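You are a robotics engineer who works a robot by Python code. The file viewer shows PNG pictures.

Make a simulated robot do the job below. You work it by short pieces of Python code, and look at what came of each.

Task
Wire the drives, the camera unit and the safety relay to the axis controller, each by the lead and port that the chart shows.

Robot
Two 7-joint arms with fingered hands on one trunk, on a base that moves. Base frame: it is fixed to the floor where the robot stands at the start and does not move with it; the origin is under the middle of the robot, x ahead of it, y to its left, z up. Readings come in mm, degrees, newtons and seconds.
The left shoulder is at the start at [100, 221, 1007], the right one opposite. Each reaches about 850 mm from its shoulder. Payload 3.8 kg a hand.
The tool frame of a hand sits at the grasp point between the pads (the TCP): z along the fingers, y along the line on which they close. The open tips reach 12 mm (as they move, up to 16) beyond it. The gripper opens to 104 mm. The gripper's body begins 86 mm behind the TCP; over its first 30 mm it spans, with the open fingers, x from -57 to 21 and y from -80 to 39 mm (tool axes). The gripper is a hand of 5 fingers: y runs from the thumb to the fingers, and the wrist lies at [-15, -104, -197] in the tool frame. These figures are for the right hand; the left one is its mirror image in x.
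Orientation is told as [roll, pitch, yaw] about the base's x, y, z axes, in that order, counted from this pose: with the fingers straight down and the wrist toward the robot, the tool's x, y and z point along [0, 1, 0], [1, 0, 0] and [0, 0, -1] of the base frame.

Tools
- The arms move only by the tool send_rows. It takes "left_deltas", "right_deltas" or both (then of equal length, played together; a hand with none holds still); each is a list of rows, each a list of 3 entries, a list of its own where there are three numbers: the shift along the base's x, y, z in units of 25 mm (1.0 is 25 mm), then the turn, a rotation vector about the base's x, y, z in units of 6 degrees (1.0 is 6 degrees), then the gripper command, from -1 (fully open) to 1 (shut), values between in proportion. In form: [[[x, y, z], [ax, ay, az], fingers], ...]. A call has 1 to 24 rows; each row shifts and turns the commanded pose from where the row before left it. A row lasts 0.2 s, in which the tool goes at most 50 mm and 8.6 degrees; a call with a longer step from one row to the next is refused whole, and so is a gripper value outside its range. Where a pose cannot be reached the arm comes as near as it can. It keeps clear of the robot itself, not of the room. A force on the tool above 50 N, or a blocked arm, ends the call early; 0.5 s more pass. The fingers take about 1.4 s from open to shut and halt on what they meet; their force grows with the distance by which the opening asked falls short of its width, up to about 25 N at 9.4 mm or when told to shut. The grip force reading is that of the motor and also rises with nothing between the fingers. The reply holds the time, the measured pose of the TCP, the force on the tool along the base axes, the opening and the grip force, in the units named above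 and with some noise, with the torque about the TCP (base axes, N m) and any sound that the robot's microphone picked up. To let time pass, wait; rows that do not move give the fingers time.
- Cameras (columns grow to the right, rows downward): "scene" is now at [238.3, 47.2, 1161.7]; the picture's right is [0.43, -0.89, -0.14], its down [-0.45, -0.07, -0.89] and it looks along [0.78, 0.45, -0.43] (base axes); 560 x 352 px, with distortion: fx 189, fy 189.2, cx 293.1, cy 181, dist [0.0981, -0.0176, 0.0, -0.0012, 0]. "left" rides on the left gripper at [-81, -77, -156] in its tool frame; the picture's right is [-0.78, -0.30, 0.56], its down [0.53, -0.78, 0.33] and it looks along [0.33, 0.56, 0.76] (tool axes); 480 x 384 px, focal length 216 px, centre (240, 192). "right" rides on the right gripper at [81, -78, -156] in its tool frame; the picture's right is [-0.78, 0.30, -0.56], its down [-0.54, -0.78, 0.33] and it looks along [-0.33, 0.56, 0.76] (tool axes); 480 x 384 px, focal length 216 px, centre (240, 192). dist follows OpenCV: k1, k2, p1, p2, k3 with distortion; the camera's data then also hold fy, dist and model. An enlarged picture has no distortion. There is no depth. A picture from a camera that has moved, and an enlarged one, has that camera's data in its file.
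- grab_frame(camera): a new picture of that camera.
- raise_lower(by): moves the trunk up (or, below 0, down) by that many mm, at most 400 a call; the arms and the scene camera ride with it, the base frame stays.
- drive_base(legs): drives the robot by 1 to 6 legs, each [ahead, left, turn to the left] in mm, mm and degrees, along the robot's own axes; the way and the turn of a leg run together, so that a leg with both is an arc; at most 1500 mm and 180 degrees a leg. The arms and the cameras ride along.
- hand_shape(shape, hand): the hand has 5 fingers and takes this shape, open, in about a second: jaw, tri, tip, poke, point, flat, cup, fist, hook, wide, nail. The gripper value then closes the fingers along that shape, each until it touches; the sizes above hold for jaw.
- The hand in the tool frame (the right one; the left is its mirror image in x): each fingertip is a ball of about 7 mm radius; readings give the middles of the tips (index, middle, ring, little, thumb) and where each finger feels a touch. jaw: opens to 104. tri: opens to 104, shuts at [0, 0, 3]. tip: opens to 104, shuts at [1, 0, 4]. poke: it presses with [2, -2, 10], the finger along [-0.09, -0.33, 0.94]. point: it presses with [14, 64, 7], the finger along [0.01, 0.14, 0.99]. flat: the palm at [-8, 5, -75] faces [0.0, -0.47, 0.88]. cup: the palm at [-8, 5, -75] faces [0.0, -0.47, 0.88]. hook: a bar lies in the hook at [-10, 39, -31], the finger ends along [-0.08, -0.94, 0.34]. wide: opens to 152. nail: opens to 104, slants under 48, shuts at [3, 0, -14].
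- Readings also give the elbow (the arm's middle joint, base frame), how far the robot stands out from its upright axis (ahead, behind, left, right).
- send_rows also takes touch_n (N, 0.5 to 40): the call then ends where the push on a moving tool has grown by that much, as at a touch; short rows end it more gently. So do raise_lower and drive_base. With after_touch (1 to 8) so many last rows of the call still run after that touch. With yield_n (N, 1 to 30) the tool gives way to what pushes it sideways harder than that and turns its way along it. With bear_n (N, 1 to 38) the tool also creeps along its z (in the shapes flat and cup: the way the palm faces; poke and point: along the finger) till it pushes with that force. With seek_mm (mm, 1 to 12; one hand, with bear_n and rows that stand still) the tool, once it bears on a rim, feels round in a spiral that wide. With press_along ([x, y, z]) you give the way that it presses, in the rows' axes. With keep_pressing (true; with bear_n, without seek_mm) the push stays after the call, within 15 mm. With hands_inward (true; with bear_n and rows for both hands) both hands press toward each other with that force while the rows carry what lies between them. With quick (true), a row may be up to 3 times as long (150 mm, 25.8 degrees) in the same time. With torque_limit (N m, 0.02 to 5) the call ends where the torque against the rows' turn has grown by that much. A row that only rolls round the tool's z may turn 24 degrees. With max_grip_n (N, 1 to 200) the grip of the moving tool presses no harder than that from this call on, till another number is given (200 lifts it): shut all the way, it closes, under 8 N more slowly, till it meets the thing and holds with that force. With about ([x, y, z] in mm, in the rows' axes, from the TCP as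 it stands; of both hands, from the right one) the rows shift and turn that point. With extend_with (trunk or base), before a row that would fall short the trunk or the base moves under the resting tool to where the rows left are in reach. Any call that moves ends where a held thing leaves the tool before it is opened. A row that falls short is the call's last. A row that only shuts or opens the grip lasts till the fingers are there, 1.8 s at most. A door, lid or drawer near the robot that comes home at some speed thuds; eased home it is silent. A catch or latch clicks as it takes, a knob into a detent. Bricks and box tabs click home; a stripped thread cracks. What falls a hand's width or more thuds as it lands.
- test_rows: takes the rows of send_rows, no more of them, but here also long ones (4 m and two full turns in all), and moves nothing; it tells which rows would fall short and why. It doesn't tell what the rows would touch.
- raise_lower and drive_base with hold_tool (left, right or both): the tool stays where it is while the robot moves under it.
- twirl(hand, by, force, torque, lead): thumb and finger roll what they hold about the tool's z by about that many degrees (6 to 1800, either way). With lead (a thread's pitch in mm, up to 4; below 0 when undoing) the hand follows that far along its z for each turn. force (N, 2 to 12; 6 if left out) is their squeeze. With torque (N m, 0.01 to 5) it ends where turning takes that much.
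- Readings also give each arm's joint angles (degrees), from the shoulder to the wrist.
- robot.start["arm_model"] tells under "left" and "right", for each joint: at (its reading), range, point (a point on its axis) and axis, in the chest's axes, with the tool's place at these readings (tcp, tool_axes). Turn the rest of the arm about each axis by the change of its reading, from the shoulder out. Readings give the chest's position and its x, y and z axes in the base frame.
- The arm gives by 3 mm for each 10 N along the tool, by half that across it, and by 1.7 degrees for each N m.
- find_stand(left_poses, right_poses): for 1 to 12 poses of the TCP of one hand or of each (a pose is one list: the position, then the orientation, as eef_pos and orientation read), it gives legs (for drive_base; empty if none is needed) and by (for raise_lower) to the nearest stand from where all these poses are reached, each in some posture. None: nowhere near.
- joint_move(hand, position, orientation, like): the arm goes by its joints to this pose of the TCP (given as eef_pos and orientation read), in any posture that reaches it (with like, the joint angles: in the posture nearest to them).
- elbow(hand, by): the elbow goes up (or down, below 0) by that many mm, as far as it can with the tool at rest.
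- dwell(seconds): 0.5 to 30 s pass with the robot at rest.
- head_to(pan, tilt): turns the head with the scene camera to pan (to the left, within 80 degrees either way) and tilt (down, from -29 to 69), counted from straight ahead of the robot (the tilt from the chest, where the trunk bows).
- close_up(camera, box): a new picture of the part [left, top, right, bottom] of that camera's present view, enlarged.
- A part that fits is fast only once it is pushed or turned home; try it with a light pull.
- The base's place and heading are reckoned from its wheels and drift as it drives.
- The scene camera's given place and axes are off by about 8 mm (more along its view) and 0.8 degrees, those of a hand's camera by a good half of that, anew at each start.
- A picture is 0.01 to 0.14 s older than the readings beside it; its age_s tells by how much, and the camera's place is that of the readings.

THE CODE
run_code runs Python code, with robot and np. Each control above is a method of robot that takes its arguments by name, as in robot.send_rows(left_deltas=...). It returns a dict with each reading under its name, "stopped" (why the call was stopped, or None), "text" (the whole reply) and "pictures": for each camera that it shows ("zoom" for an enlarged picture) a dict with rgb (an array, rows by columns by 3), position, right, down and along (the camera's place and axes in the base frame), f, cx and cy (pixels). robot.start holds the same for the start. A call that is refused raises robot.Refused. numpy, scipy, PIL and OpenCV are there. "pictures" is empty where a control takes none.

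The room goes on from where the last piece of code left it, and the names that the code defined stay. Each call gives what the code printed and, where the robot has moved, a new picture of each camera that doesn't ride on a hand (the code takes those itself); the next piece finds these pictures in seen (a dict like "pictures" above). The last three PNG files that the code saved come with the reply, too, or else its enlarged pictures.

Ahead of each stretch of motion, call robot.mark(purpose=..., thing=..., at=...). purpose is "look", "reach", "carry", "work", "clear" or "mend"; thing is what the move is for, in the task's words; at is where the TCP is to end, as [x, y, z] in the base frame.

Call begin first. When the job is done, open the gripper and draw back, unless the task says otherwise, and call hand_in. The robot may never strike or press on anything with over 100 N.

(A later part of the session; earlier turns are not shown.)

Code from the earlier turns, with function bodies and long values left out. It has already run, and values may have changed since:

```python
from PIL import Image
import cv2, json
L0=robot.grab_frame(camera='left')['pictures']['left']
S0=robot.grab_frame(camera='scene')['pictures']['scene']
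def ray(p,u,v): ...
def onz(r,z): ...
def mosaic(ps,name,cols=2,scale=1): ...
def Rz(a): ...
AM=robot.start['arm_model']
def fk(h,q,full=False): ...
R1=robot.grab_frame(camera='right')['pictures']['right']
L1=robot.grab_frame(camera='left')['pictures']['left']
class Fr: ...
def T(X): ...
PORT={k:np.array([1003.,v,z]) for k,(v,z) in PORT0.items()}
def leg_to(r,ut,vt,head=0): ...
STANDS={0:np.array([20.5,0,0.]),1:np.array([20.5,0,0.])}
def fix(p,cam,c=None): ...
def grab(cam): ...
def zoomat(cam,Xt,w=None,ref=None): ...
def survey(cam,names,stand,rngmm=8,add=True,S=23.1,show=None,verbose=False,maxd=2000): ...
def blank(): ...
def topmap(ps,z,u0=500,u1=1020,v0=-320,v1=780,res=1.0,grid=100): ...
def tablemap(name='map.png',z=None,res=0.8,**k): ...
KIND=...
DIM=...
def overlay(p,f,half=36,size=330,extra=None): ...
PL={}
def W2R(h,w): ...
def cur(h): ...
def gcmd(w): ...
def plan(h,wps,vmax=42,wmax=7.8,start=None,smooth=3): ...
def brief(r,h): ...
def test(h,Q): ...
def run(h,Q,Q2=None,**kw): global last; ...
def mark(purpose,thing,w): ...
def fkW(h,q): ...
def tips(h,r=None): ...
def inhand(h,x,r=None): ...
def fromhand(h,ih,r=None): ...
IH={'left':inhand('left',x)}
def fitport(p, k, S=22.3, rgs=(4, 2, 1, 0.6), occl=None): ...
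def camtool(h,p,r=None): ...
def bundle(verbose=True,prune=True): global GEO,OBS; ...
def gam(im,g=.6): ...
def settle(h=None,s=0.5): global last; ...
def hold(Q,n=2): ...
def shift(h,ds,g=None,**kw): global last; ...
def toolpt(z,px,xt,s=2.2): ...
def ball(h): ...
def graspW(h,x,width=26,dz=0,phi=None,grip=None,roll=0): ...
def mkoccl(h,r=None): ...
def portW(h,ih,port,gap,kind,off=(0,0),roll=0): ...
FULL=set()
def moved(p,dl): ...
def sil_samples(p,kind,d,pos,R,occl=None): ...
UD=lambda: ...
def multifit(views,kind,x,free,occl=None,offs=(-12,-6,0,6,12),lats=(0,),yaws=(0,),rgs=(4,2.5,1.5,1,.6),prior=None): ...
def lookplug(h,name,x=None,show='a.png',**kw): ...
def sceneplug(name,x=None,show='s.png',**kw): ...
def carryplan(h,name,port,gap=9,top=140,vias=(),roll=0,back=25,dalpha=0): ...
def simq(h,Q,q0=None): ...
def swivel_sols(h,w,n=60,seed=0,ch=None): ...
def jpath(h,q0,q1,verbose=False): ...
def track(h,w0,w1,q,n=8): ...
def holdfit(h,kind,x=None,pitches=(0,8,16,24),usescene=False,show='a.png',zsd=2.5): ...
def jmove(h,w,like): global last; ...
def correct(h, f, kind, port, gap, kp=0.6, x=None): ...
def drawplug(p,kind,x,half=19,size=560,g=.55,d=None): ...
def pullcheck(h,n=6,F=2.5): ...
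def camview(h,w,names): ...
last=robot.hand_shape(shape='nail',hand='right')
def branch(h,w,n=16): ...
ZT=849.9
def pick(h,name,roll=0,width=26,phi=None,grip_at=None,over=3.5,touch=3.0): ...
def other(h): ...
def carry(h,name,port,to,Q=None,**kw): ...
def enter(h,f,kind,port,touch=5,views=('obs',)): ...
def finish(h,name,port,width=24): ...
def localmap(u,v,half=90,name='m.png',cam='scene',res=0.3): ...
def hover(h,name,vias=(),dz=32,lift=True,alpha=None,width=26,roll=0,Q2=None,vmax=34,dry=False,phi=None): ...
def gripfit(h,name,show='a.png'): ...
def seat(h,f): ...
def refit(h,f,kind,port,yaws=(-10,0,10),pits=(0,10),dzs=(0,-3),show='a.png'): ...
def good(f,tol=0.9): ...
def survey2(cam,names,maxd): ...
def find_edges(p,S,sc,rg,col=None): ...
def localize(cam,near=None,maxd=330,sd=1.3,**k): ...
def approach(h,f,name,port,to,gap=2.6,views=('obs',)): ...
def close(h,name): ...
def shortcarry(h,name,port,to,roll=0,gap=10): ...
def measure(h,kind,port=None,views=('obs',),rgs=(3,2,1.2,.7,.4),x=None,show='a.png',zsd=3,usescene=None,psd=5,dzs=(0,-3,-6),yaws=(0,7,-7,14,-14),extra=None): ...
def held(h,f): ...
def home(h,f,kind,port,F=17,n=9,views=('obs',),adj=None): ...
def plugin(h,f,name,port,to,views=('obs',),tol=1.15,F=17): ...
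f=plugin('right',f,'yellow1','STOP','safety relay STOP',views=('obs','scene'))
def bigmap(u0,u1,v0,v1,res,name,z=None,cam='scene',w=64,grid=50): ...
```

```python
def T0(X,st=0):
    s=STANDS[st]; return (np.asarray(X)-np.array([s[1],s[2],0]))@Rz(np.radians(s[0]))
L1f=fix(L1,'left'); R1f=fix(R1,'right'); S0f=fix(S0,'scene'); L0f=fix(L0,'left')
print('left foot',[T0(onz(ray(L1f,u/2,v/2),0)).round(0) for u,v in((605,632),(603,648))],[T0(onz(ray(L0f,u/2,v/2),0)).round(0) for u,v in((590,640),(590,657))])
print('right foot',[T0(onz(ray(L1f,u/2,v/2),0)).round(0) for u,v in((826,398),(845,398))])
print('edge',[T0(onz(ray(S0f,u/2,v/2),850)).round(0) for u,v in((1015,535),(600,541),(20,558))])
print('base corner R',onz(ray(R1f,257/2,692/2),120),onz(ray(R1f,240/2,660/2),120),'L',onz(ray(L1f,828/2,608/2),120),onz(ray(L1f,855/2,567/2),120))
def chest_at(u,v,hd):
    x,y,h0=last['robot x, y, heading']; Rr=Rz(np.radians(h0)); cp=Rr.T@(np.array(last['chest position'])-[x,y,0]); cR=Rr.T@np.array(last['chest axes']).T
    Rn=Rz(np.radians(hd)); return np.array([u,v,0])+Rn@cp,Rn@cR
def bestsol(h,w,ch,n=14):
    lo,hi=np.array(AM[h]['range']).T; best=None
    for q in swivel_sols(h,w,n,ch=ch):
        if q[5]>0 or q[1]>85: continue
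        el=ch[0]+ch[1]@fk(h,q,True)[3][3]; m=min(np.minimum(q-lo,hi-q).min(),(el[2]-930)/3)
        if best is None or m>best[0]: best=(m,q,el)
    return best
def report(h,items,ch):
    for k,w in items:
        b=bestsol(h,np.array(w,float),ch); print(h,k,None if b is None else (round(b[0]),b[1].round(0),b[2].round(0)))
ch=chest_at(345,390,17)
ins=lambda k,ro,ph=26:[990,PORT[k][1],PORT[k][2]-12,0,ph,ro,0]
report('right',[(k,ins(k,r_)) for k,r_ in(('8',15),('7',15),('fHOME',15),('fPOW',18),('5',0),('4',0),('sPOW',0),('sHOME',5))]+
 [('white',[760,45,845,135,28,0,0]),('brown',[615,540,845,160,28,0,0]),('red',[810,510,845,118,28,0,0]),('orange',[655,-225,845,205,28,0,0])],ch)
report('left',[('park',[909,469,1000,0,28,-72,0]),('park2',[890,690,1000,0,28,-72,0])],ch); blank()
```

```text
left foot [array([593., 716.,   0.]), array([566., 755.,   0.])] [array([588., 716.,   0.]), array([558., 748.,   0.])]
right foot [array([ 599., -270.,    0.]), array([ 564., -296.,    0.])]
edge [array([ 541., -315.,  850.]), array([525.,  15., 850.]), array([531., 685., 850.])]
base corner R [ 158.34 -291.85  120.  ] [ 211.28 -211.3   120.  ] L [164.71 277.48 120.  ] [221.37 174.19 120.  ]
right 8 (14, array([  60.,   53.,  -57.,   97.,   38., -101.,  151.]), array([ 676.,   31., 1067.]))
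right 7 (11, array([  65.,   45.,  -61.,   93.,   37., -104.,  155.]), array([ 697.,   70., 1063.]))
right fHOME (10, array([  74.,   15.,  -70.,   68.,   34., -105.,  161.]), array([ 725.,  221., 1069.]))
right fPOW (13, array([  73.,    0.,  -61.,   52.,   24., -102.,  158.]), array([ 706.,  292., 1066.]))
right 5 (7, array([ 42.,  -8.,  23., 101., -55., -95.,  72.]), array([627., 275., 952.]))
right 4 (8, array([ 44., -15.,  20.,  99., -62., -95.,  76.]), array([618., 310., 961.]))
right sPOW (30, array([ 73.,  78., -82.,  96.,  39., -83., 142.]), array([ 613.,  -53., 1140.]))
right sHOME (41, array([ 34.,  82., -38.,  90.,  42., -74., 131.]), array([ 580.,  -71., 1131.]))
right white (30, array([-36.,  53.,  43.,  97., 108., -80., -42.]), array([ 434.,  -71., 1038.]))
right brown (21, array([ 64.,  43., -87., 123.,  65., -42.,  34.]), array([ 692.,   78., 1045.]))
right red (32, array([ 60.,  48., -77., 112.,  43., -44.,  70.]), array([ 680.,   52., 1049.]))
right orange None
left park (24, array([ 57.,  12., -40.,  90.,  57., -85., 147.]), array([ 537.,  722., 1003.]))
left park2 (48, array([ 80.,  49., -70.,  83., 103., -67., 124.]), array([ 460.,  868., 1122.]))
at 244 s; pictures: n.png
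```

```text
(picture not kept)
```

```python
WHITE=True
f=sceneplug('white1',(762,76,113),show=None,lats=(0,),offs=(-2,2)); f=sceneplug('white2',(752,55,138),show=None,lats=(0,),offs=(-2,2))
def toolW(h,c,alpha,phi,roll,width):
    w=np.array([0,0,0,alpha,phi,roll,width],float); w[:3]=np.array(c,float)-W2R(h,w)@ball(h); return w
wh=toolW('right',[768,77,ZT+58],95,15,0,30)
c=cur('right'); a=c.copy(); a[:3]+=[-16,0,24]; b=c+(wh-c)*0.4; b[2]=985
Q=plan('right',[a,b,wh],vmax=[12,30,30]); t=test('right',Q)
if 'every row' in t['text']:
    mark('reach','white lead plug',toolW('right',[768,77,ZT+14],95,15,0,30)); run('right',Q)
    leg=leg_to(last,345,390,17); print(leg)
    last=robot.drive_base(legs=[leg],hold_tool='both'); brief(last,'right'); brief(last,'left'); print(T([*last['robot x, y, heading'][:2],0]),last['robot x, y, heading'][2]-np.degrees(Fr.th),last['stands out'])
```

```text
white1 scene [763.42  75.87 856.75 112.37] inl 0.60 135
white2 scene [750.19  56.61 856.75 133.38] inl 0.58 126
every row is in reach
right fingertips at the last pose, as now bent (base frame): [[685.0, 334.0, 907.0], [672.0, 306.0, 937.0], [676.0, 289.0, 941.0], [681.0, 276.0, 945.0], [649.0, 318.0, 908.0]]
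t247.6 right tcp [766.3  78.3 892.7] a,phi,roll [95.2 15.1 -0.3] F [ 0.2  0.7 -0.4] w 28.8 gf 0.0 q [78, 75, -91, 136, 43, -52, 76] elb [ 496. -271. 1140.] | stop: None
   > right joints allow a turn about the tool's z of: [110.0, -30.0]
[27.188395693337764, 166.58396041380712, 15.894427554165155]
t251.7 right tcp [765.6  79.  892.5] a,phi,roll [94.9 14.8 -0. ] F [ 0.2 -0.5  0.4] w 28.8 gf 0.0 q [73, 127, -95, 133, 82, -24, 26] elb [ 388.  -90. 1231.] | stop: None
t251.7 left tcp [ 908.4  469.7 1001.8] a,phi,roll [ -0.5  28.6 -71.9] F [-0.6 -0.1  0. ] w 26.1 gf 0.0 q [65, 20, -52, 90, 68, -76, 152] elb [ 539.  763. 1040.] | stop: None
[345.74 390.93   0.  ] 16.60557244583484 [571.0, 370.0, 375.0, 528.0]
at 252 s; pictures: scene, 1628_zoom.png, 1630_zoom.png
```

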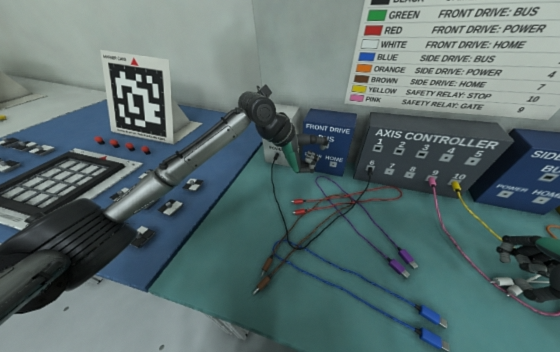

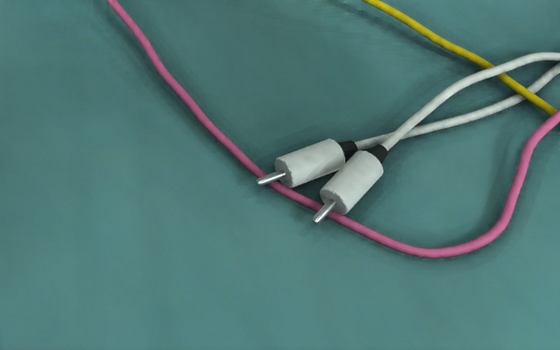

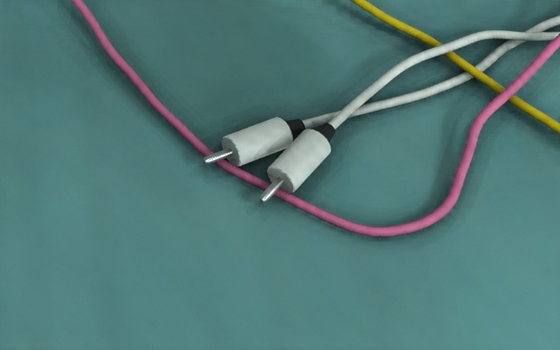

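```python
import inspect
robot.mark(purpose='look',thing='axis controller ports and leads',at=[float(x) for x in last['right_eef_pos']])
last=robot.head_to(pan=-20,tilt=38)
settle()
STAND=2; STANDS[2]=STANDS[1].copy()
nm=[k for k in PORT if k not in FULL]
for cam in ['scene','left','right']:
    o=survey(cam,nm,2,S=22.3,rngmm=16,add=False,verbose=True,show='sv_'+cam+'.png')
    print(cam,len(o))
```

```text
scene fHOME [-3.27  0.26] w,h,q 22.2 22.3 13.3
scene sBUS [-6.15 -2.12] w,h,q 22.6 22.7 17.8
scene sPOW [-5.55 -2.37] w,h,q 22.7 22.4 17.6
scene sHOME [-6.57 -2.76] w,h,q 22.6 22.5 17.5
scene 1 [-3.31 -0.33] w,h,q 22.3 22.6 17.7
scene 2 [-3.41 -0.58] w,h,q 22.5 22.4 17.3
scene 7 [-3.4 -0.6] w,h,q 22.5 22.1 15.1
scene 3 [-3.71 -0.81] w,h,q 22.2 22.4 17.3
scene 8 [-3.67 -1.01] w,h,q 22.2 22.1 15.7
scene 4 [-4.11 -1.09] w,h,q 22.4 22.5 15.7
scene 5 [-4.52 -1.32] w,h,q 22.4 22.7 17.1
scene 11
left fBUS [-3.44  2.06] w,h,q 22.4 22.3 19.0
left fPOW [-3.21  2.68] w,h,q 22.4 22.1 15.1
left fHOME [-3.94  1.33] w,h,q 22.6 22.3 17.1
left 1 [-6.61  0.21] w,h,q 23.0 22.6 19.2
left 3 [-11.36  -1.17] w,h,q 23.2 22.8 13.8
left 8 [-11.61  -2.85] w,h,q 23.3 22.7 13.2
left 6
right sBUS [-4.54 -1.7 ] w,h,q 22.6 22.7 23.4
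right sPOW [-3.77 -2.76] w,h,q 22.8 22.5 23.2
right sHOME [-5.22 -3.07] w,h,q 22.7 22.6 23.1
right 8 [-0.97 -1.68] w,h,q 22.2 22.4 19.1
right 4
at 253 s; pictures: scene, sv_scene.png, sv_left.png, sv_right.png
```

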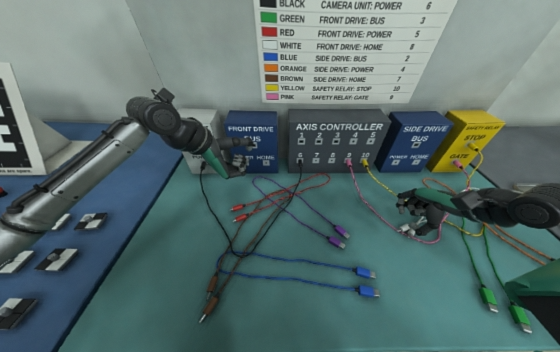

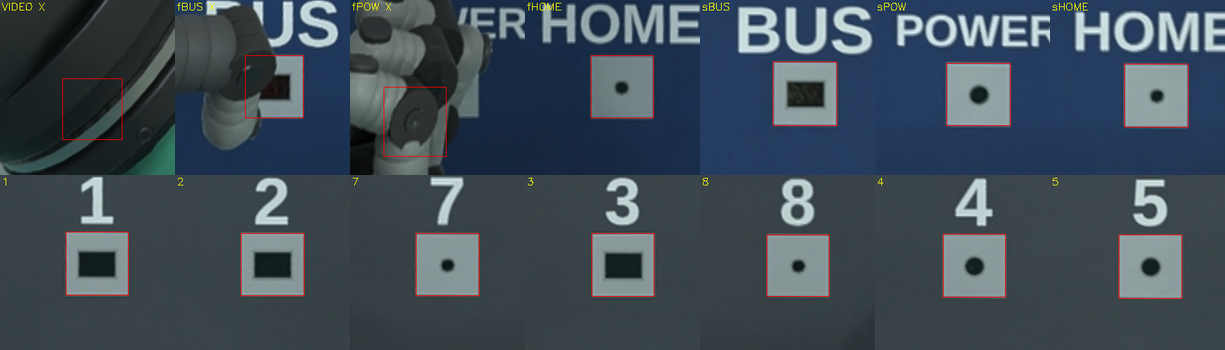

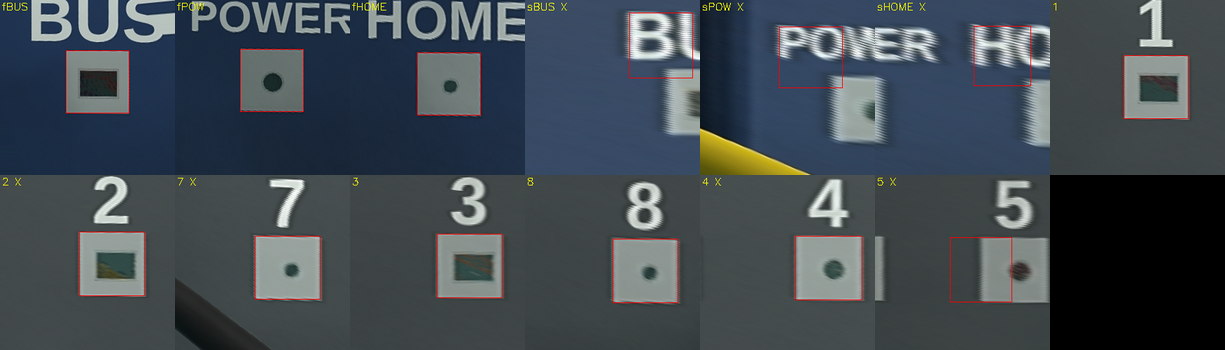

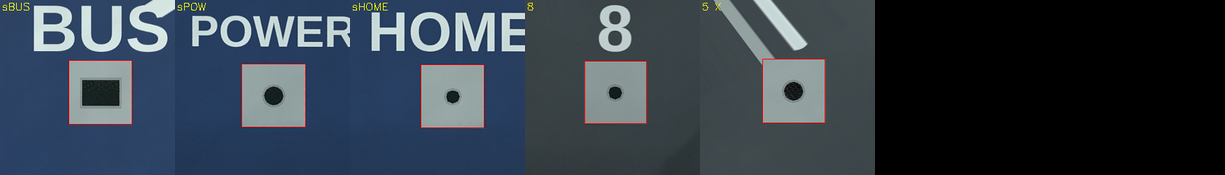

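```python
for cam in ['scene','left','right']:
    o=survey(cam,nm,2,S=22.3,rngmm=16,add=True)
bundle()
for cam in ['scene','left','right']:
    o=survey(cam,nm,2,S=22.3,rngmm=8,add=False,verbose=True)
bigmap(520,1010,-320,760,0.8,'map.png')
print(cur('right'),cur('left'))
print(last['right_joint angles'],last['left_joint angles'])
```

```text
n 181 median 0.05 max 0.27 bad []
z [968.81 898.81 983.81 908.81] sd 0.16
scene [ 3.53 -1.16  1.25  0.51 -0.14  0.09] sd [0.34 0.55 0.25 0.05 0.03 0.03]
left [ 1.91 -0.91  2.55  0.35  0.38  0.05] sd [0.28 0.18 0.19 0.02 0.03 0.03]
right [ 4.28  0.84 -0.85 -0.47 -0.34 -0.2 ] sd [0.24 0.21 0.2  0.02 0.03 0.03]
stand [ 18.27 -39.86   9.93] clean pose noise [0.33 0.29 0.23 0.05 0.07 0.02]
scene fHOME [-0.01  0.12] w,h,q 22.3 22.2 13.9
scene sBUS [0.42 0.32] w,h,q 22.3 22.5 17.7
scene sPOW [0.46 0.42] w,h,q 22.5 22.2 16.7
scene sHOME [0.46 0.36] w,h,q 22.3 22.3 17.7
scene 1 [0.04 0.25] w,h,q 22.2 22.3 17.2
scene 2 [0.17 0.29] w,h,q 22.4 22.3 17.6
scene 7 [0.17 0.11] w,h,q 22.4 22.3 15.6
scene 3 [0.18 0.15] w,h,q 22.1 22.5 17.2
scene 8 [0.22 0.28] w,h,q 22.1 22.0 16.4
scene 4 [0.15 0.28] w,h,q 22.2 22.5 17.5
scene 5 [0.2  0.33] w,h,q 22.2 22.2 17.3
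left fBUS [0.02 1.32] w,h,q 22.1 22.4 20.0
left fPOW [0.05 1.18] w,h,q 22.3 22.2 17.3
left fHOME [0.08 1.28] w,h,q 22.2 22.2 18.2
left sBUS [2.97 1.82] w,h,q 22.4 22.3 8.0
left sPOW [2.78 1.87] w,h,q 22.3 22.1 9.0
left sHOME [3.36 1.98] w,h,q 22.0 22.1 7.9
left 1 [0.48 1.41] w,h,q 22.1 22.3 18.8
left 2 [0.83 1.45] w,h,q 22.3 22.3 18.3
left 7 [0.78 1.49] w,h,q 22.3 22.2 15.5
left 3 [1.13 1.48] w,h,q 21.9 22.3 15.1
left 8 [1.07 1.57] w,h,q 22.0 22.2 13.9
left 4 [1.4  1.54] w,h,q 22.1 22.3 13.8
left 5 [1.82 1.55] w,h,q 22.1 22.3 12.6
right sBUS [ 0.26 -0.24] w,h,q 22.2 22.4 21.5
right sPOW [ 0.4  -0.37] w,h,q 22.3 22.2 22.1
right sHOME [ 0.3  -0.38] w,h,q 22.2 22.2 22.4
right 8 [ 0.67 -0.34] w,h,q 22.0 22.2 19.9
[768.39  79.98 892.7   95.43  14.8    0.    30.  ] [ 909.77  472.44 1002.2     0.03   28.6   -71.9    26.  ]
[72.9, 126.6, -95.0, 133.4, 82.2, -23.6, 25.5] [65.1, 20.0, -52.4, 90.4, 67.5, -75.8, 151.9]
at 253 s; pictures: map.png
```

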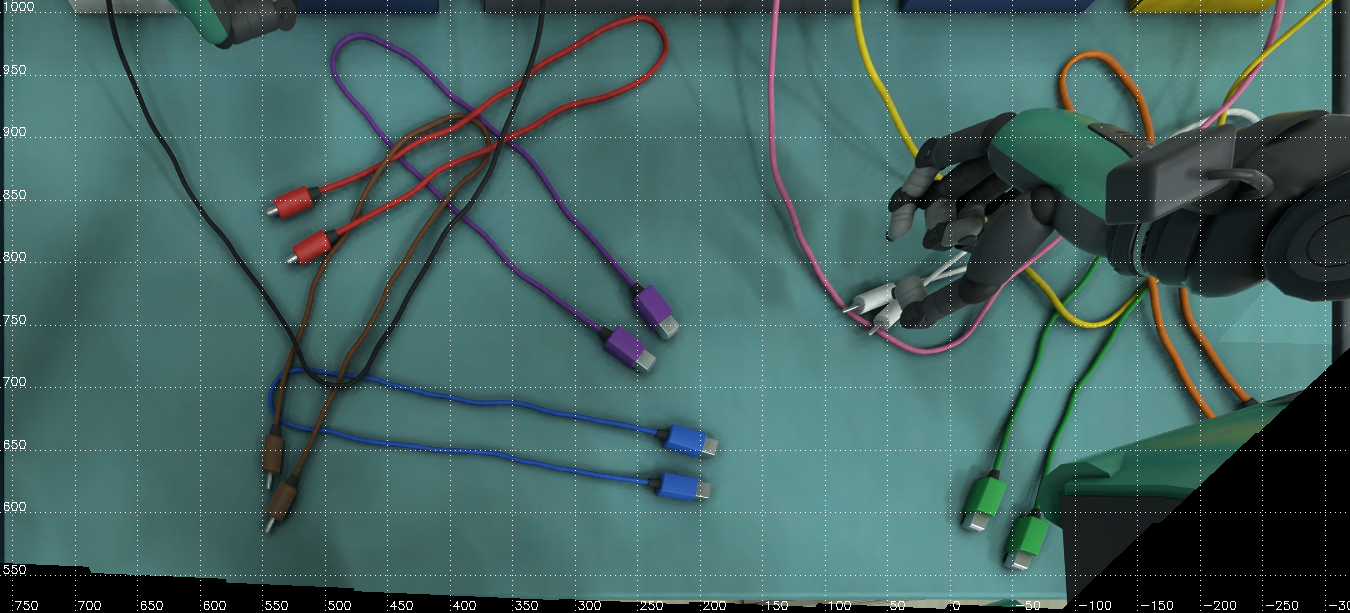

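```python
h='right'
f1=lookplug(h,'white1',offs=(-4,0,4),lats=(-2,0,2),show=None)
f2=lookplug(h,'white2',offs=(-4,0,4),lats=(-2,0,2),show=None)
z=zoomat('right',[755,55,857],130); zs=zoomat('scene',[755,55,857],70); zl=zoomat('left',[755,55,857],60)
mosaic([gam(overlay(z,f1,size=450,half=55,extra='w'),.8),gam(overlay(z,f2,size=450,half=55,extra='w'),.8),cv2.resize(zs['rgb'],(450,450))],'a.png',3)
print(tips(h))
print(robot.start['arm_model']['right'])
```

```text
white1 hand [763.82  75.67 856.75 112.36] inl 0.81 89
white2 hand [758.68  47.87 856.75 136.34] inl 0.76 25
[[789.86  80.23 906.09]
 [766.43  59.3  936.23]
 [764.75  41.09 939.66]
 [764.55  28.33 943.44]
 [745.47  75.88 908.54]]
{'at': [167.8, 7.14, -77.46, 52.81, 99.52, -115.17, 50.32], 'range': [[-66.0, 170.0], [-23.0, 147.0], [-147.0, 147.0], [2.0, 144.0], [-164.0, 164.0], [-115.0, 115.0], [-172.0, 172.0]], 'point': [[39.7, -152.2, 0.2], [39.7, -221.2, 0.2], [58.0, -232.1, 85.1], [95.3, -228.9, 288.3], [101.3, -176.0, 383.5], [96.3, -20.7, 543.4], [141.6, -20.8, 512.3]], 'axis': [[0.0, -1.0, -0.0001], [0.9775, 0.0001, -0.211], [0.2094, -0.1243, 0.9699], [-0.9598, -0.2156, 0.1796], [-0.0222, 0.6964, 0.7173], [0.4347, -0.6394, 0.6342], [0.8243, -0.0012, -0.5662]], 'slides': [False, False, False, False, False, False, False], 'tcp': [258.0, -5.9, 389.6], 'tool_axes': [[0.0017, 1.0, 0.0003], [0.9482, -0.0017, 0.3176], [0.3176, -0.0003, -0.9482]]}
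at 253 s; pictures: a.png
```

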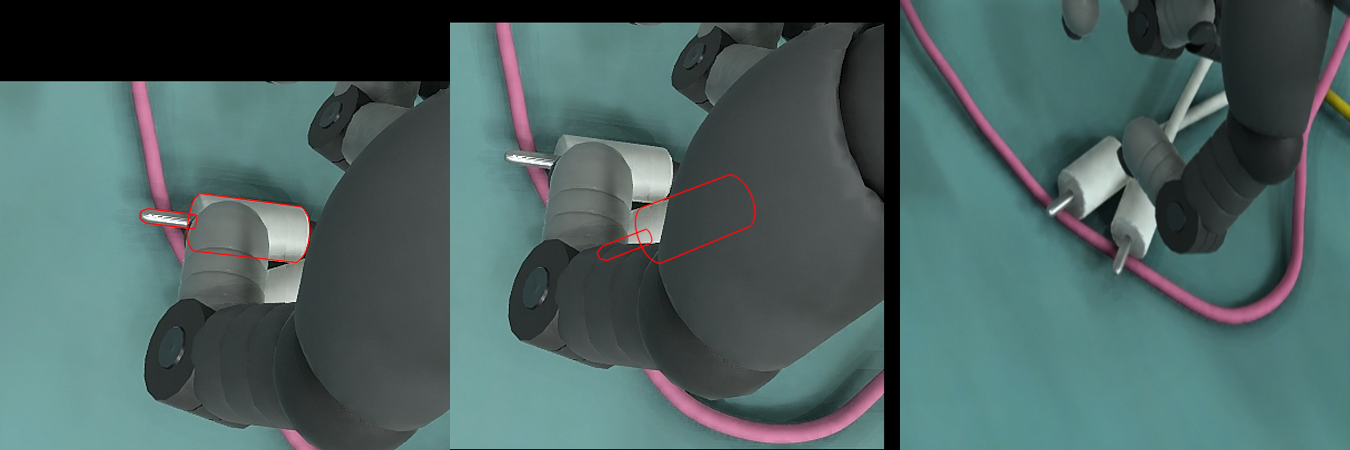

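```python
PL['white2']=np.array([750.19,56.61,856.75,133.38,0,0])
h='right'
c=cur(h); tp=tips(h); print('mid',tp[[0,4]].mean(0),'thumb',tp[4],'ball',ball(h), 'halfspan',np.linalg.norm(tp[0]-tp[4])/2)
HS=np.linalg.norm(tp[0]-tp[4])/2
def thumbW(u,v,hz,al,phi=15,width=30):
    a=np.radians(al); mid=np.array([u+HS*np.sin(a),v-HS*np.cos(a),ZT+hz])
    return toolW(h,mid,al,phi,0,width)
Wp=[thumbW(746,75,30,95),thumbW(746,75,13.5,95),thumbW(760,71,12,88,17),thumbW(778,64,10.5,72,22),thumbW(790,60,10.5,60,25)]
for w in Wp: print(w)
Q=plan(h,Wp,vmax=[10,6,6,6,6],wmax=4,smooth=2); print(len(Q)); test(h,Q); q=simq(h,Q)
# later path
wp=np.array([960,224+5,908+12,0,28,16,10.]); a=Wp[-1].copy(); a[2]+=100
Q2=plan(h,[a,wp],start=Wp[-1]); q2=simq(h,Q2,q)
test(h,np.r_[Q[::4],Q2])
print(swivel_sols(h,Wp[-1]))
```

```text
mid [767.67  78.06 907.31] thumb [745.47  75.88 908.54] ball [  2.5   0.  -14.6] halfspan 22.333662932891247
[768.13  78.31 865.15  95.    15.     0.    30.  ]
[768.13  78.31 848.65  95.    15.     0.    30.  ]
[782.39  72.1  847.21  88.    17.     0.    30.  ]
[800.21  60.1  845.93  72.    22.     0.    30.  ]
[811.29  52.21 846.11  60.    25.     0.    30.  ]
18
every row is in reach
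right fingertips at the last pose, as now bent (base frame): [[734.0, 306.0, 859.0], [705.0, 287.0, 885.0], [698.0, 270.0, 885.0], [693.0, 258.0, 887.0], [691.0, 314.0, 860.0]]
0 [ 73. 127. -95. 133.  82. -24.  25.] err 0.0 elbow [ 395.  -91. 1231.]
4 [  73.  123. -101.  131.   74.  -19.   31.] err 0.2 elbow [ 409.  -95. 1223.]
8 [  77.  121. -106.  129.   65.  -20.   42.] err 0.3 elbow [ 414.  -98. 1208.]
12 [  90.  122. -115.  128.   50.  -25.   64.] err 0.2 elbow [ 401.  -98. 1177.]
16 [ 103.  125. -124.  130.   35.  -34.   84.] err 0.1 elbow [ 387.  -93. 1141.]
17 [ 104.  126. -125.  130.   34.  -35.   86.] err 0.4 elbow [ 386.  -92. 1137.]
0 [ 104.  126. -125.  130.   34.  -35.   86.] err 0.4 elbow [ 386.  -92. 1137.]
4 [ 102.  126. -107.  137.   49.  -51.   85.] err 0.0 elbow [ 387.  -94. 1152.]
8 [ 109.   93. -113.  130.   45.  -78.  135.] err 0.1 elbow [ 555.  -84. 1165.]
12 [ 105.   63. -111.  109.   58.  -88.  168.] err 0.0 elbow [ 677.    3. 1188.]
13 [  99.   61. -104.  107.   57.  -90.  169.] err 0.5 elbow [ 683.    9. 1175.]
every row is in reach
right fingertips at the last pose, as now bent (base frame): [[803.0, 504.0, 926.0], [774.0, 512.0, 957.0], [756.0, 510.0, 957.0], [743.0, 507.0, 959.0], [790.0, 543.0, 940.0]]
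[array([ 83.31, -19.17, 112.46, 129.74, 160.35,  87.01, 113.97]), array([ 44.59, 116.59, -84.32, 129.72,   3.53, -25.46, 139.97]), array([ -1.57,  -6.43,  53.36, 129.74,  26.1 , -82.16,   8.24]), array([  89.03,  120.69, -116.25,  129.7 ,   27.51,  -30.86,   99.91]), array([ -24.87,   14.48,   43.86,  129.74, -143.25,   67.2 , -146.83]), array([-34.38,  24.08,  42.4 , 129.76,  39.19, -59.86,  43.7 ]), array([ 116.65,  132.01, -131.84,  129.72, -142.28,   40.66, -105.82]), array([ 115.8 ,  131.49, -131.48,  129.75,   37.35,  -40.29,   75.17]), array([ 81.92, -19.69, 111.47, 129.72, 161.  ,  87.45, 115.21]), array([ 17.49, -17.66,  65.1 , 129.75,  15.51, -89.22, -10.23]), array([ 46.89, 116.5 , -86.05, 129.73,   4.8 , -25.55, 137.91]), array([ 16.16, 120.5 , -64.16, 129.73, -14.99, -26.8 , 169.  ]), array([ 56.04, 116.48, -92.77, 129.73,  10.35, -26.02, 129.31]), array([ -10.54,    0.79,   48.88,  129.77, -149.28,   77.16, -162.42]), array([ 23.32, 118.97, -69.11, 129.72, -10.6 , -26.02, 161.67]), array([ 108.46,  127.6 , -127.94,  129.71,   35.19,  -36.97,   82.19]), array([ 83.04, -19.32, 112.28, 129.79, 160.51,  87.09, 114.21]), array([ -7.12,  -2.05,  50.48, 129.73,  29.01, -79.22,  14.01]), array([  7.72, 122.92, -58.73, 129.78, 159.57,  28.27,  -1.73]), array([  -7.69,   -1.62,   50.2 ,  129.76, -150.71,   78.88, -165.41]), array([ 81.94, -19.68, 111.48, 129.72, 161.  ,  87.44, 115.19]), array([-60.09,  45.97,  46.82, 129.72,  38.5 , -42.35,  70.94]), array([ 21.37, 119.34, -67.79, 129.71, -11.98, -26.18, 163.8 ]), array([ 81.91, -19.69, 111.46, 129.72, 161.  ,  87.45, 115.22]), array([ 10.85, 121.94, -60.81, 129.7 , 161.  ,  27.6 ,  -4.71]), array([ 167.  ,   47.53,  132.31,  129.78,  -32.7 ,  -34.81, -157.27]), array([ 11.  , 121.89, -60.92, 129.7 , 161.  ,  27.57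,  -4.79]), array([-22.08,  11.7 ,  44.58, 129.73,  35.74, -69.31,  30.12]), array([  -3.07,  127.16,  -52.51,  129.73,  -27.49,  -31.01, -168.95]), array([ 23.84, -20.  ,  69.41, 129.64,  12.04, -90.79, -15.91]), array([  71.19,  117.48, -103.8 ,  129.68, -161.  ,   27.57,  -64.5 ]), array([  -2.85,  127.06,  -52.68,  129.7 ,  -27.6 ,  -30.92, -169.  ]), array([ 45.52, 116.55, -84.98, 129.71,   4.22, -25.49, 138.98]), array([ -26.32,   15.95,   43.52,  129.75, -142.83,   66.11, -145.19]), array([ 81.93, -19.68, 111.48, 129.72, 161.  ,  87.44, 115.2 ]), array([-22.97,  12.57,  44.33, 129.74,  36.05, -68.64,  31.11]), array([ -3.9 ,  -4.63,  52.11, 129.72,  27.34, -80.98,  10.65]), array([  1.02, 125.39, -54.8 , 129.72, 154.87,  29.79,   6.38]), array([-17.83,   7.53,  45.94, 129.75,  34.03, -72.38,  25.47]), array([ 20.81, -19.04,  67.34, 129.75,  13.66, -90.  , -13.25]), array([ 120.78,    6.1 ,  133.54,  129.74,  -36.67,  -67.24, -102.45]), array([  77.33,  118.33, -108.21,  129.7 , -157.97,   28.5 ,  -69.84]), array([-58.02,  44.54,  46.08, 129.79,  38.81, -43.52,  68.93]), array([ 22.66, -19.75,  68.6 , 129.74,  12.62, -90.41, -14.9 ]), array([ 23.05, -19.87,  68.86, 129.73,  12.38, -90.49, -15.24]), array([-60.33,  46.12,  46.9 , 129.73,  38.38, -42.23,  71.24]), array([  71.34,  117.5 , -103.92,  129.69, -161.  ,   27.59,  -64.57]), array([-63.  ,  47.71,  47.98, 129.81,  37.62, -40.88,  73.94]), array([-21.27, 138.12, -44.82, 129.74, 143.29,  39.08,  33.14]), array([ 62.22, 116.71, -97.33, 129.71,  13.81, -26.53, 123.77])]
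at 253 s; pictures: scene
```

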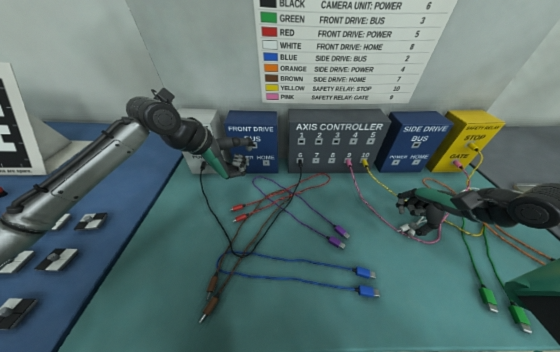

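```python
mark('reach','white lead plug',Wp[-1])
Q=plan(h,Wp,vmax=[8,5,5,5,5],wmax=4,smooth=2)
run(h,hold(Q,3),touch_n=6)
print(tips(h)[[0,4]]-[0,0,ZT])
z=zoomat('right',[785,50,857],150); zs=zoomat('scene',[775,50,857],70); zl=zoomat('left',[775,55,857],60)
mosaic([gam(cv2.resize(z['rgb'],(450,450)),.8),gam(cv2.resize(zs['rgb'],(450,450)),.8),gam(cv2.resize(zl['rgb'],(450,450)),.8)],'a.png',3)
```

```text
t258.3 right tcp [811.9  52.3 847.5] a,phi,roll [59.7 25.1  0.3] F [-1.5 -0.   4. ] w 29.7 gf 0.0 q [104, 126, -126, 130, 34, -36, 86] elb [ 390.  -91. 1137.] | stop: None
   > left_mean force: [-0.22, -0.1, -0.17]
   > right_mean force: [-1.98, 0.31, 3.33]
   > right joints allow a turn about the tool's z of: [120.0, -360.0]
[[827.99  37.89   9.9 ]
 [789.57  59.92  12.96]]
at 258 s; pictures: scene, a.png
```

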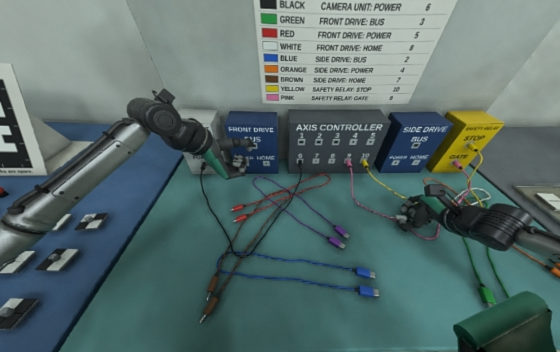

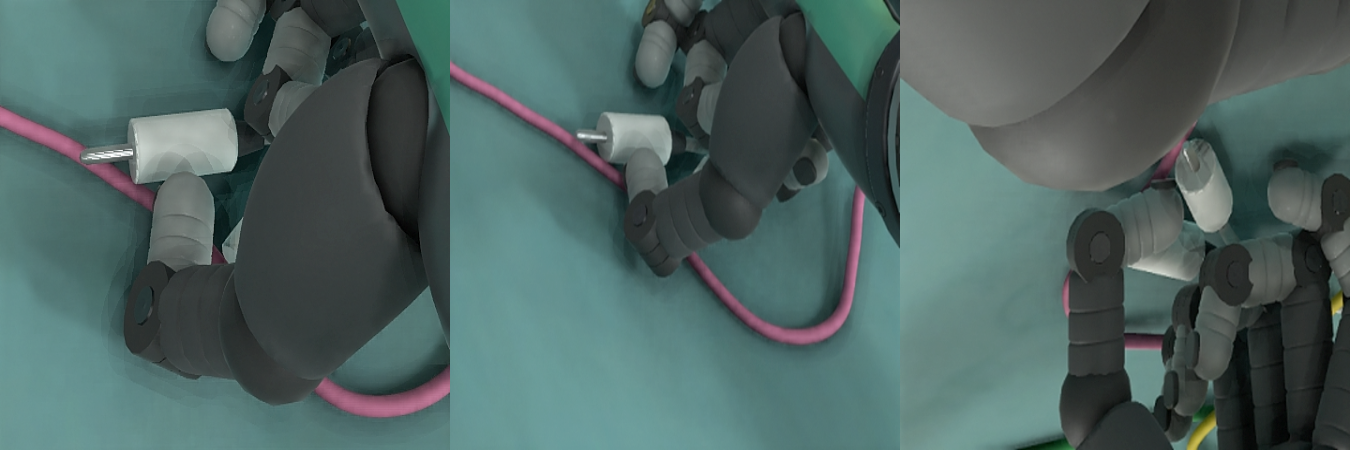

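```python
print(last['text'])
x0=np.array([802,72,856.75,70,0,0.])
zh=zoomat('right',[797,58,857],100); zl=zoomat('left',[790,55,857],45); zs=zoomat('scene',[790,55,857],50)
f=multifit([zh],'jack',x0,[0,1,3],occl=mkoccl(h),offs=(-8,-4,0,4,8),lats=(-4,0,4),yaws=(-10,0,10)); print(f['x'],f['inl'],f['n'])
mosaic([gam(overlay(zh,f,size=450,half=40,extra='w'),.8),gam(overlay(zs,f,size=450,half=50,extra='w'),.8),gam(overlay(zl,f,size=450,half=50,extra='w'),.7)],'a.png',3)
```

```text
time: 258.3
left_eef_pos: [675.9, 744.2, 1001.9]
left_orientation: [-28.5, 71.9, 108.1]
left_force: [0.1, 0.3, 0.7]
left_mean force: [-0.22, -0.1, -0.17]
left_moment: [0.02, 0.0, 0.02]
left_gripper_width: 26.1
left_grip_force: 0.0
left_shape: nail
left_fingertips: [[-3.2, 20.8, -13.5], [8.2, -4.3, -47.2], [24.8, -7.9, -54.6], [35.9, -7.8, -62.2], [-2.4, -20.5, -14.6]]
left_joint angles: [65.0, 20.0, -52.4, 90.3, 67.5, -75.7, 151.8]
left_elbow: [231.8, 903.8, 1043.5]
right_eef_pos: [714.7, 314.2, 847.5]
right_orientation: [25.1, 0.3, -12.0]
right_force: [-1.4, -0.5, 4.0]
right_mean force: [-1.98, 0.31, 3.33]
right_moment: [-0.02, 0.04, -0.02]
right_gripper_width: 29.7
right_grip_force: 0.0
right_shape: nail
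right_fingertips: [[1.3, 21.1, -13.1], [-8.6, -3.9, -47.3], [-25.1, -7.3, -55.2], [-36.4, -8.7, -62.1], [2.2, -23.2, -15.8]]
right_joint angles: [104.3, 125.7, -125.6, 129.7, 34.3, -35.6, 86.1]
right_elbow: [358.6, 46.1, 1136.6]
right joints allow a turn about the tool's z of: [120.0, -360.0]
trunk travel left (down, up): [-250.0, 207.0]
robot x, y, heading: [167.9, 487.3, 35.4]
stands out: [571.0, 370.0, 376.0, 539.0]
chest position: [169.0, 491.7, 1179.0]
chest axes: [[0.8097, 0.5761, -0.1117], [-0.5798, 0.8148, -0.0004], [0.0908, 0.065, 0.9937]]
head pan, tilt: [-20.1, 38.1]
[804.77  71.76 856.75  87.06   0.     0.  ] 0.9920634920634921 126
at 258 s; pictures: a.png
```

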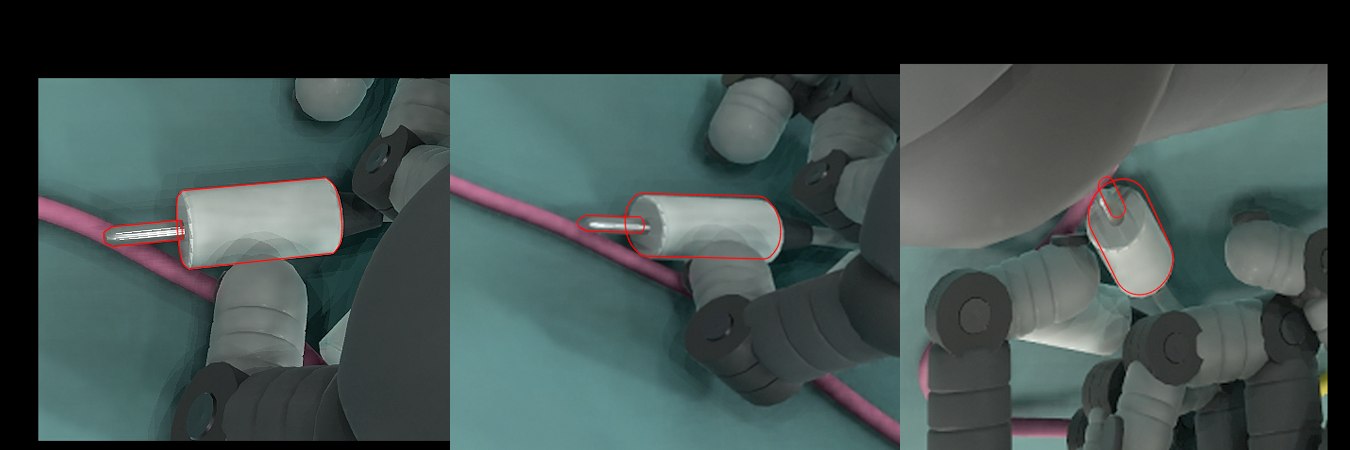

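```python
PL['white1']=f['x'].copy()
zh=zoomat('right',[785,50,857],170); zl=zoomat('left',[780,50,857],70); zs=zoomat('scene',[780,50,857],70)
ims=[]
for z in (zh,zs,zl):
    m=topmap([z],ZT+5,u0=710,u1=860,v0=-20,v1=130,res=0.33,grid=25)
    ims.append(gam(np.array(m),.7))
mosaic(ims,'a.png',3)
```

```text
at 258 s; pictures: a.png
```

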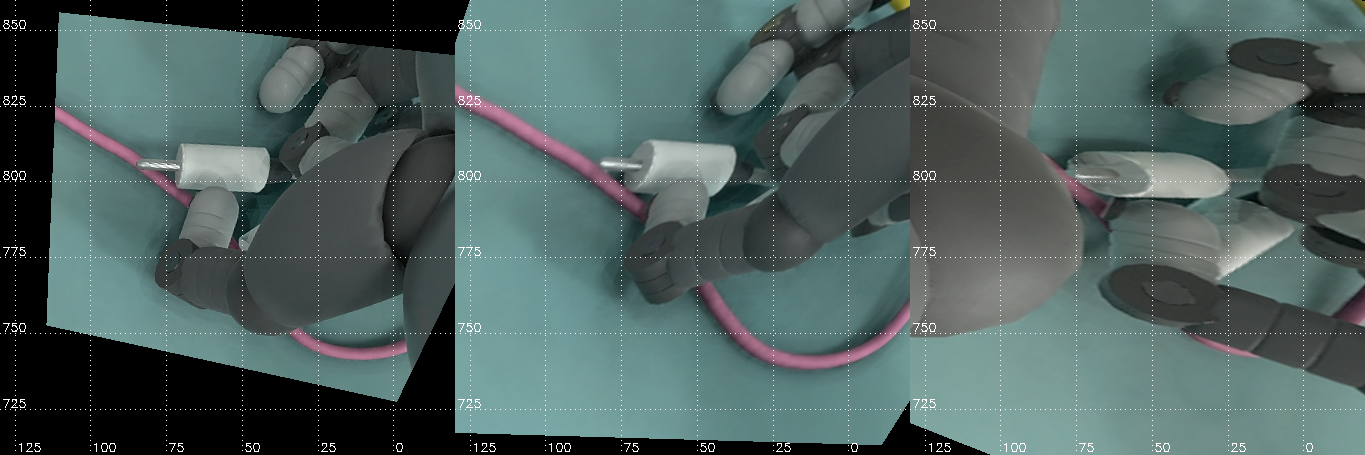

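```python
tp=tips(h); c=cur(h)
hz=tp[[0,4],2].mean()-ZT-0.5
W=[thumbW(785,65,hz,77,25),thumbW(777,69,hz,87,25),thumbW(777,69,hz+10,87,26)]
wg=graspW(h,PL['white1'],width=22,dz=14); W.append(wg)
for w in W: print(w)
Q=plan(h,W,vmax=[4,4,5,6],wmax=5,smooth=2); test(h,Q)
mark('mend','white lead plug',wg)
run(h,hold(Q,3),touch_n=6)
f=lookplug(h,'white1',offs=(-3,0,3),show=None)
zh=zoomat('right',[785,50,857],170); zl=zoomat('left',[780,50,857],70); zs=zoomat('scene',[780,50,857],70)
ims=[]
for z in (zh,zs,zl):
    m=topmap([z],ZT+5,u0=710,u1=860,v0=-20,v1=130,res=0.33,grid=25)
    ims.append(gam(np.array(m),.7))
mosaic(ims,'a.png',3)
```

```text
[807.64  63.78 846.54  77.    25.     0.    30.  ]
[799.51  71.73 846.54  87.    25.     0.    30.  ]
[799.52  71.98 856.61  87.    26.     0.    30.  ]
[804.16  59.92 859.34  87.06  28.     0.    22.  ]
every row is in reach
right fingertips at the last pose, as now bent (base frame): [[727.0, 320.0, 870.0], [709.0, 288.0, 895.0], [711.0, 270.0, 895.0], [712.0, 257.0, 896.0], [684.0, 307.0, 872.0]]
t261.6 right tcp [803.9  59.1 857.5] a,phi,roll [87.1 27.8  0. ] F [-0.3 -0.1 -0.2] w 21.8 gf 0.2 q [79, 119, -106, 119, 111, -15, 5] elb [ 421.  -99. 1202.] | stop: None
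   > left_mean force: [-0.2, 0.14, -0.2]
   > right_mean force: [0.08, 0.02, 0.14]
   > right joints allow a turn about the tool's z of: [0.0, 0.0]
white1 hand [803.23  75.19 856.75  97.16] inl 0.84 102
at 262 s; pictures: scene, a.png
```

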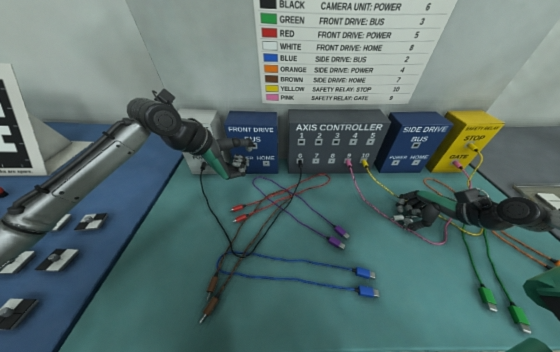

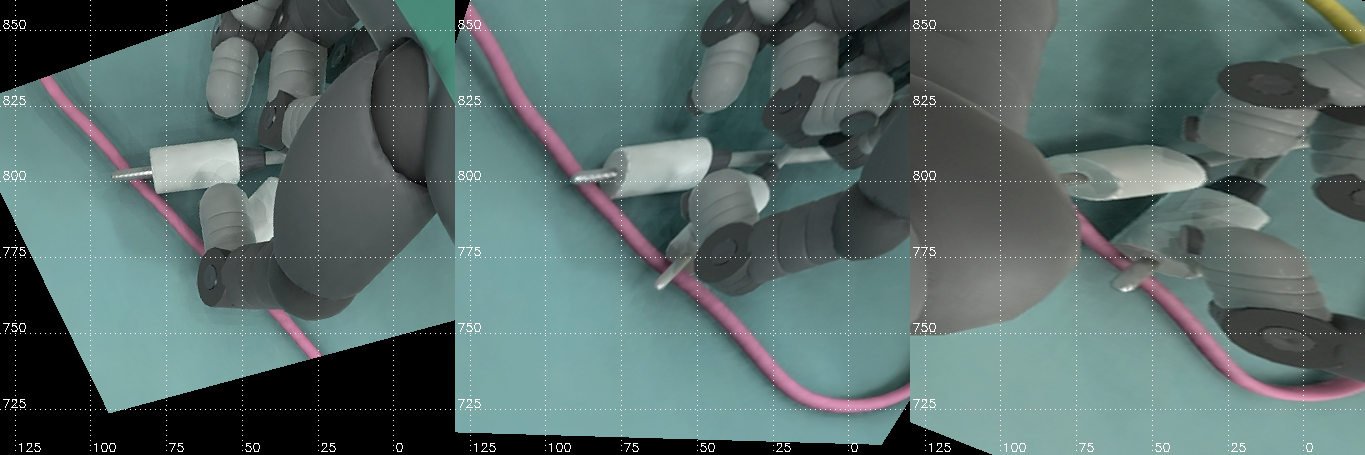

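```python
zh=zoomat('right',[795,58,857],110); zl=zoomat('left',[790,52,857],45); zs=zoomat('scene',[790,52,857],50)
oc=mkoccl(h)
f1=multifit([zh],'jack',np.array([803,76,856.75,97,0,0.]),[0,1,3],occl=oc,offs=(-4,-2,0,2,4),lats=(-2,0,2)); print(f1['x'],f1['inl'],f1['n'])
f2=multifit([zh,zs,zl],'jack',np.array([778,54,856.75,138,0,0.]),[0,1,3],occl=oc,offs=(-4,0,4),lats=(-3,0,3),yaws=(-8,0,8)); print(f2['x'],f2['inl'],f2['n'])
mosaic([gam(overlay(z,ff,size=450,half=40,extra='w'),.75) for ff in (f1,f2) for z in (zh,zs,zl)],'a.png',3)
print(tips(h)[[0,4]]-[0,0,ZT])
```

```text
[802.71  79.46 856.75  97.14   0.     0.  ] 0.9774436090225563 133
[774.65  54.79 856.75 135.58   0.     0.  ] 0.4782608695652174 184
[[821.59  53.83  21.02]
 [784.87  54.4   21.7 ]]
at 262 s; pictures: a.png
```

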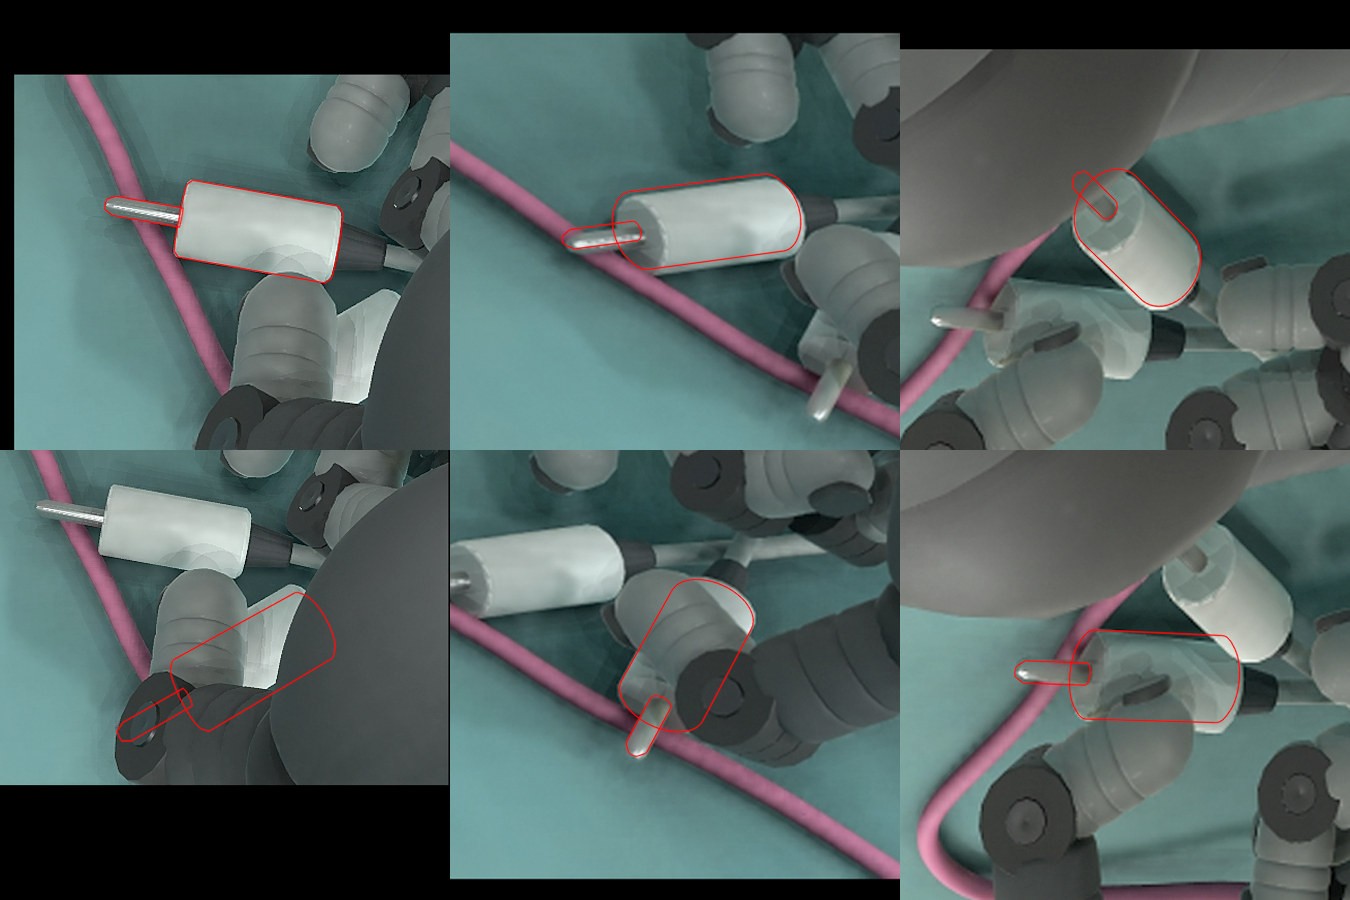

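```python
PL['white1']=f1['x'].copy(); PL['white2']=f2['x'].copy()
wg=graspW(h,PL['white1'],width=18.5)
Q=plan(h,[wg],vmax=4,wmax=4); test(h,Q); simq(h,Q)
mark('reach','white lead plug',wg)
x=PL['white1'].copy(); PL['white1'][0]+=0.8
c=cur(h); wg=graspW(h,PL['white1'],width=18.5); PL['white1']=x
a=wg.copy(); a[2]+=12; b=wg.copy(); b[2]+=2
Q=plan(h,[a,b],vmax=[4,3],wmax=3.5,smooth=2); ex=np.repeat(b[None],5,0); ex[:,2]-=np.arange(1,6)
run(h,np.r_[Q,ex],touch_n=3)
print('ball heights',tips(h)[[0,4]]-[0,0,ZT])
settle(h)
f=lookplug(h,'white1',offs=(-3,0,3),show=None)
zh=zoomat('right',[795,58,857],110); zl=zoomat('left',[790,52,857],45); zs=zoomat('scene',[790,52,857],50)
mosaic([gam(overlay(z,f,size=450,half=40,extra='w'),.75) for z in (zh,zs,zl)],'a.png',3)
```

```text
every row is in reach
right fingertips at the last pose, as now bent (base frame): [[720.0, 331.0, 860.0], [712.0, 298.0, 883.0], [717.0, 280.0, 882.0], [720.0, 268.0, 883.0], [687.0, 314.0, 860.0]]
0 [  79.  119. -107.  119.  111.  -15.    5.] err 0.0 elbow [ 423.  -99. 1202.]
4 [  88.  117. -113.  115.  119.  -23.  -10.] err 0.2 elbow [ 427. -101. 1179.]
6 [  91.  117. -115.  113.  121.  -25.  -14.] err 0.3 elbow [ 431. -101. 1173.]
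t263.5 right tcp [805.2  67.1 854.4] a,phi,roll [97.1 28.2 -0.3] F [ 0.1 -0.   0.6] w 17.6 gf 0.0 q [90, 117, -113, 114, 121, -26, -13] elb [ 430. -102. 1173.] | stop: stopped in row 7 (right hand): the force on the tool changed by as much as was asked; the commanded pose now lies on the row's line, as far along as the tool got
   > right_touch: [-, -, -, -, [-2.6, -28.3, -12.4]]
   > right joints allow a turn about the tool's z of: [0.0, -80.0]
   > stopped in row 7 (right hand): the force on the tool changed by as much as was asked; the commanded pose now lies on the row's line, as far along as the tool got
ball heights [[821.26  65.46  18.08]
 [788.68  59.96  18.85]]
t264.1 right tcp [804.7  67.1 854.5] a,phi,roll [97.1 28.2 -0.3] F [0.2 0.7 1.7] w 18.5 gf 0.1 q [90, 118, -113, 114, 121, -26, -13] elb [ 426. -101. 1176.] | stop: None
   > left_mean force: [0.1, 0.28, -0.18]
   > right_mean force: [0.15, 0.2, 1.54]
   > right_touch: [-, -, -, -, [-3.9, -28.9, -13.0]]
white1 hand [801.19  78.43 856.75  97.2 ] inl 0.94 123
at 264 s; pictures: scene, a.png
```

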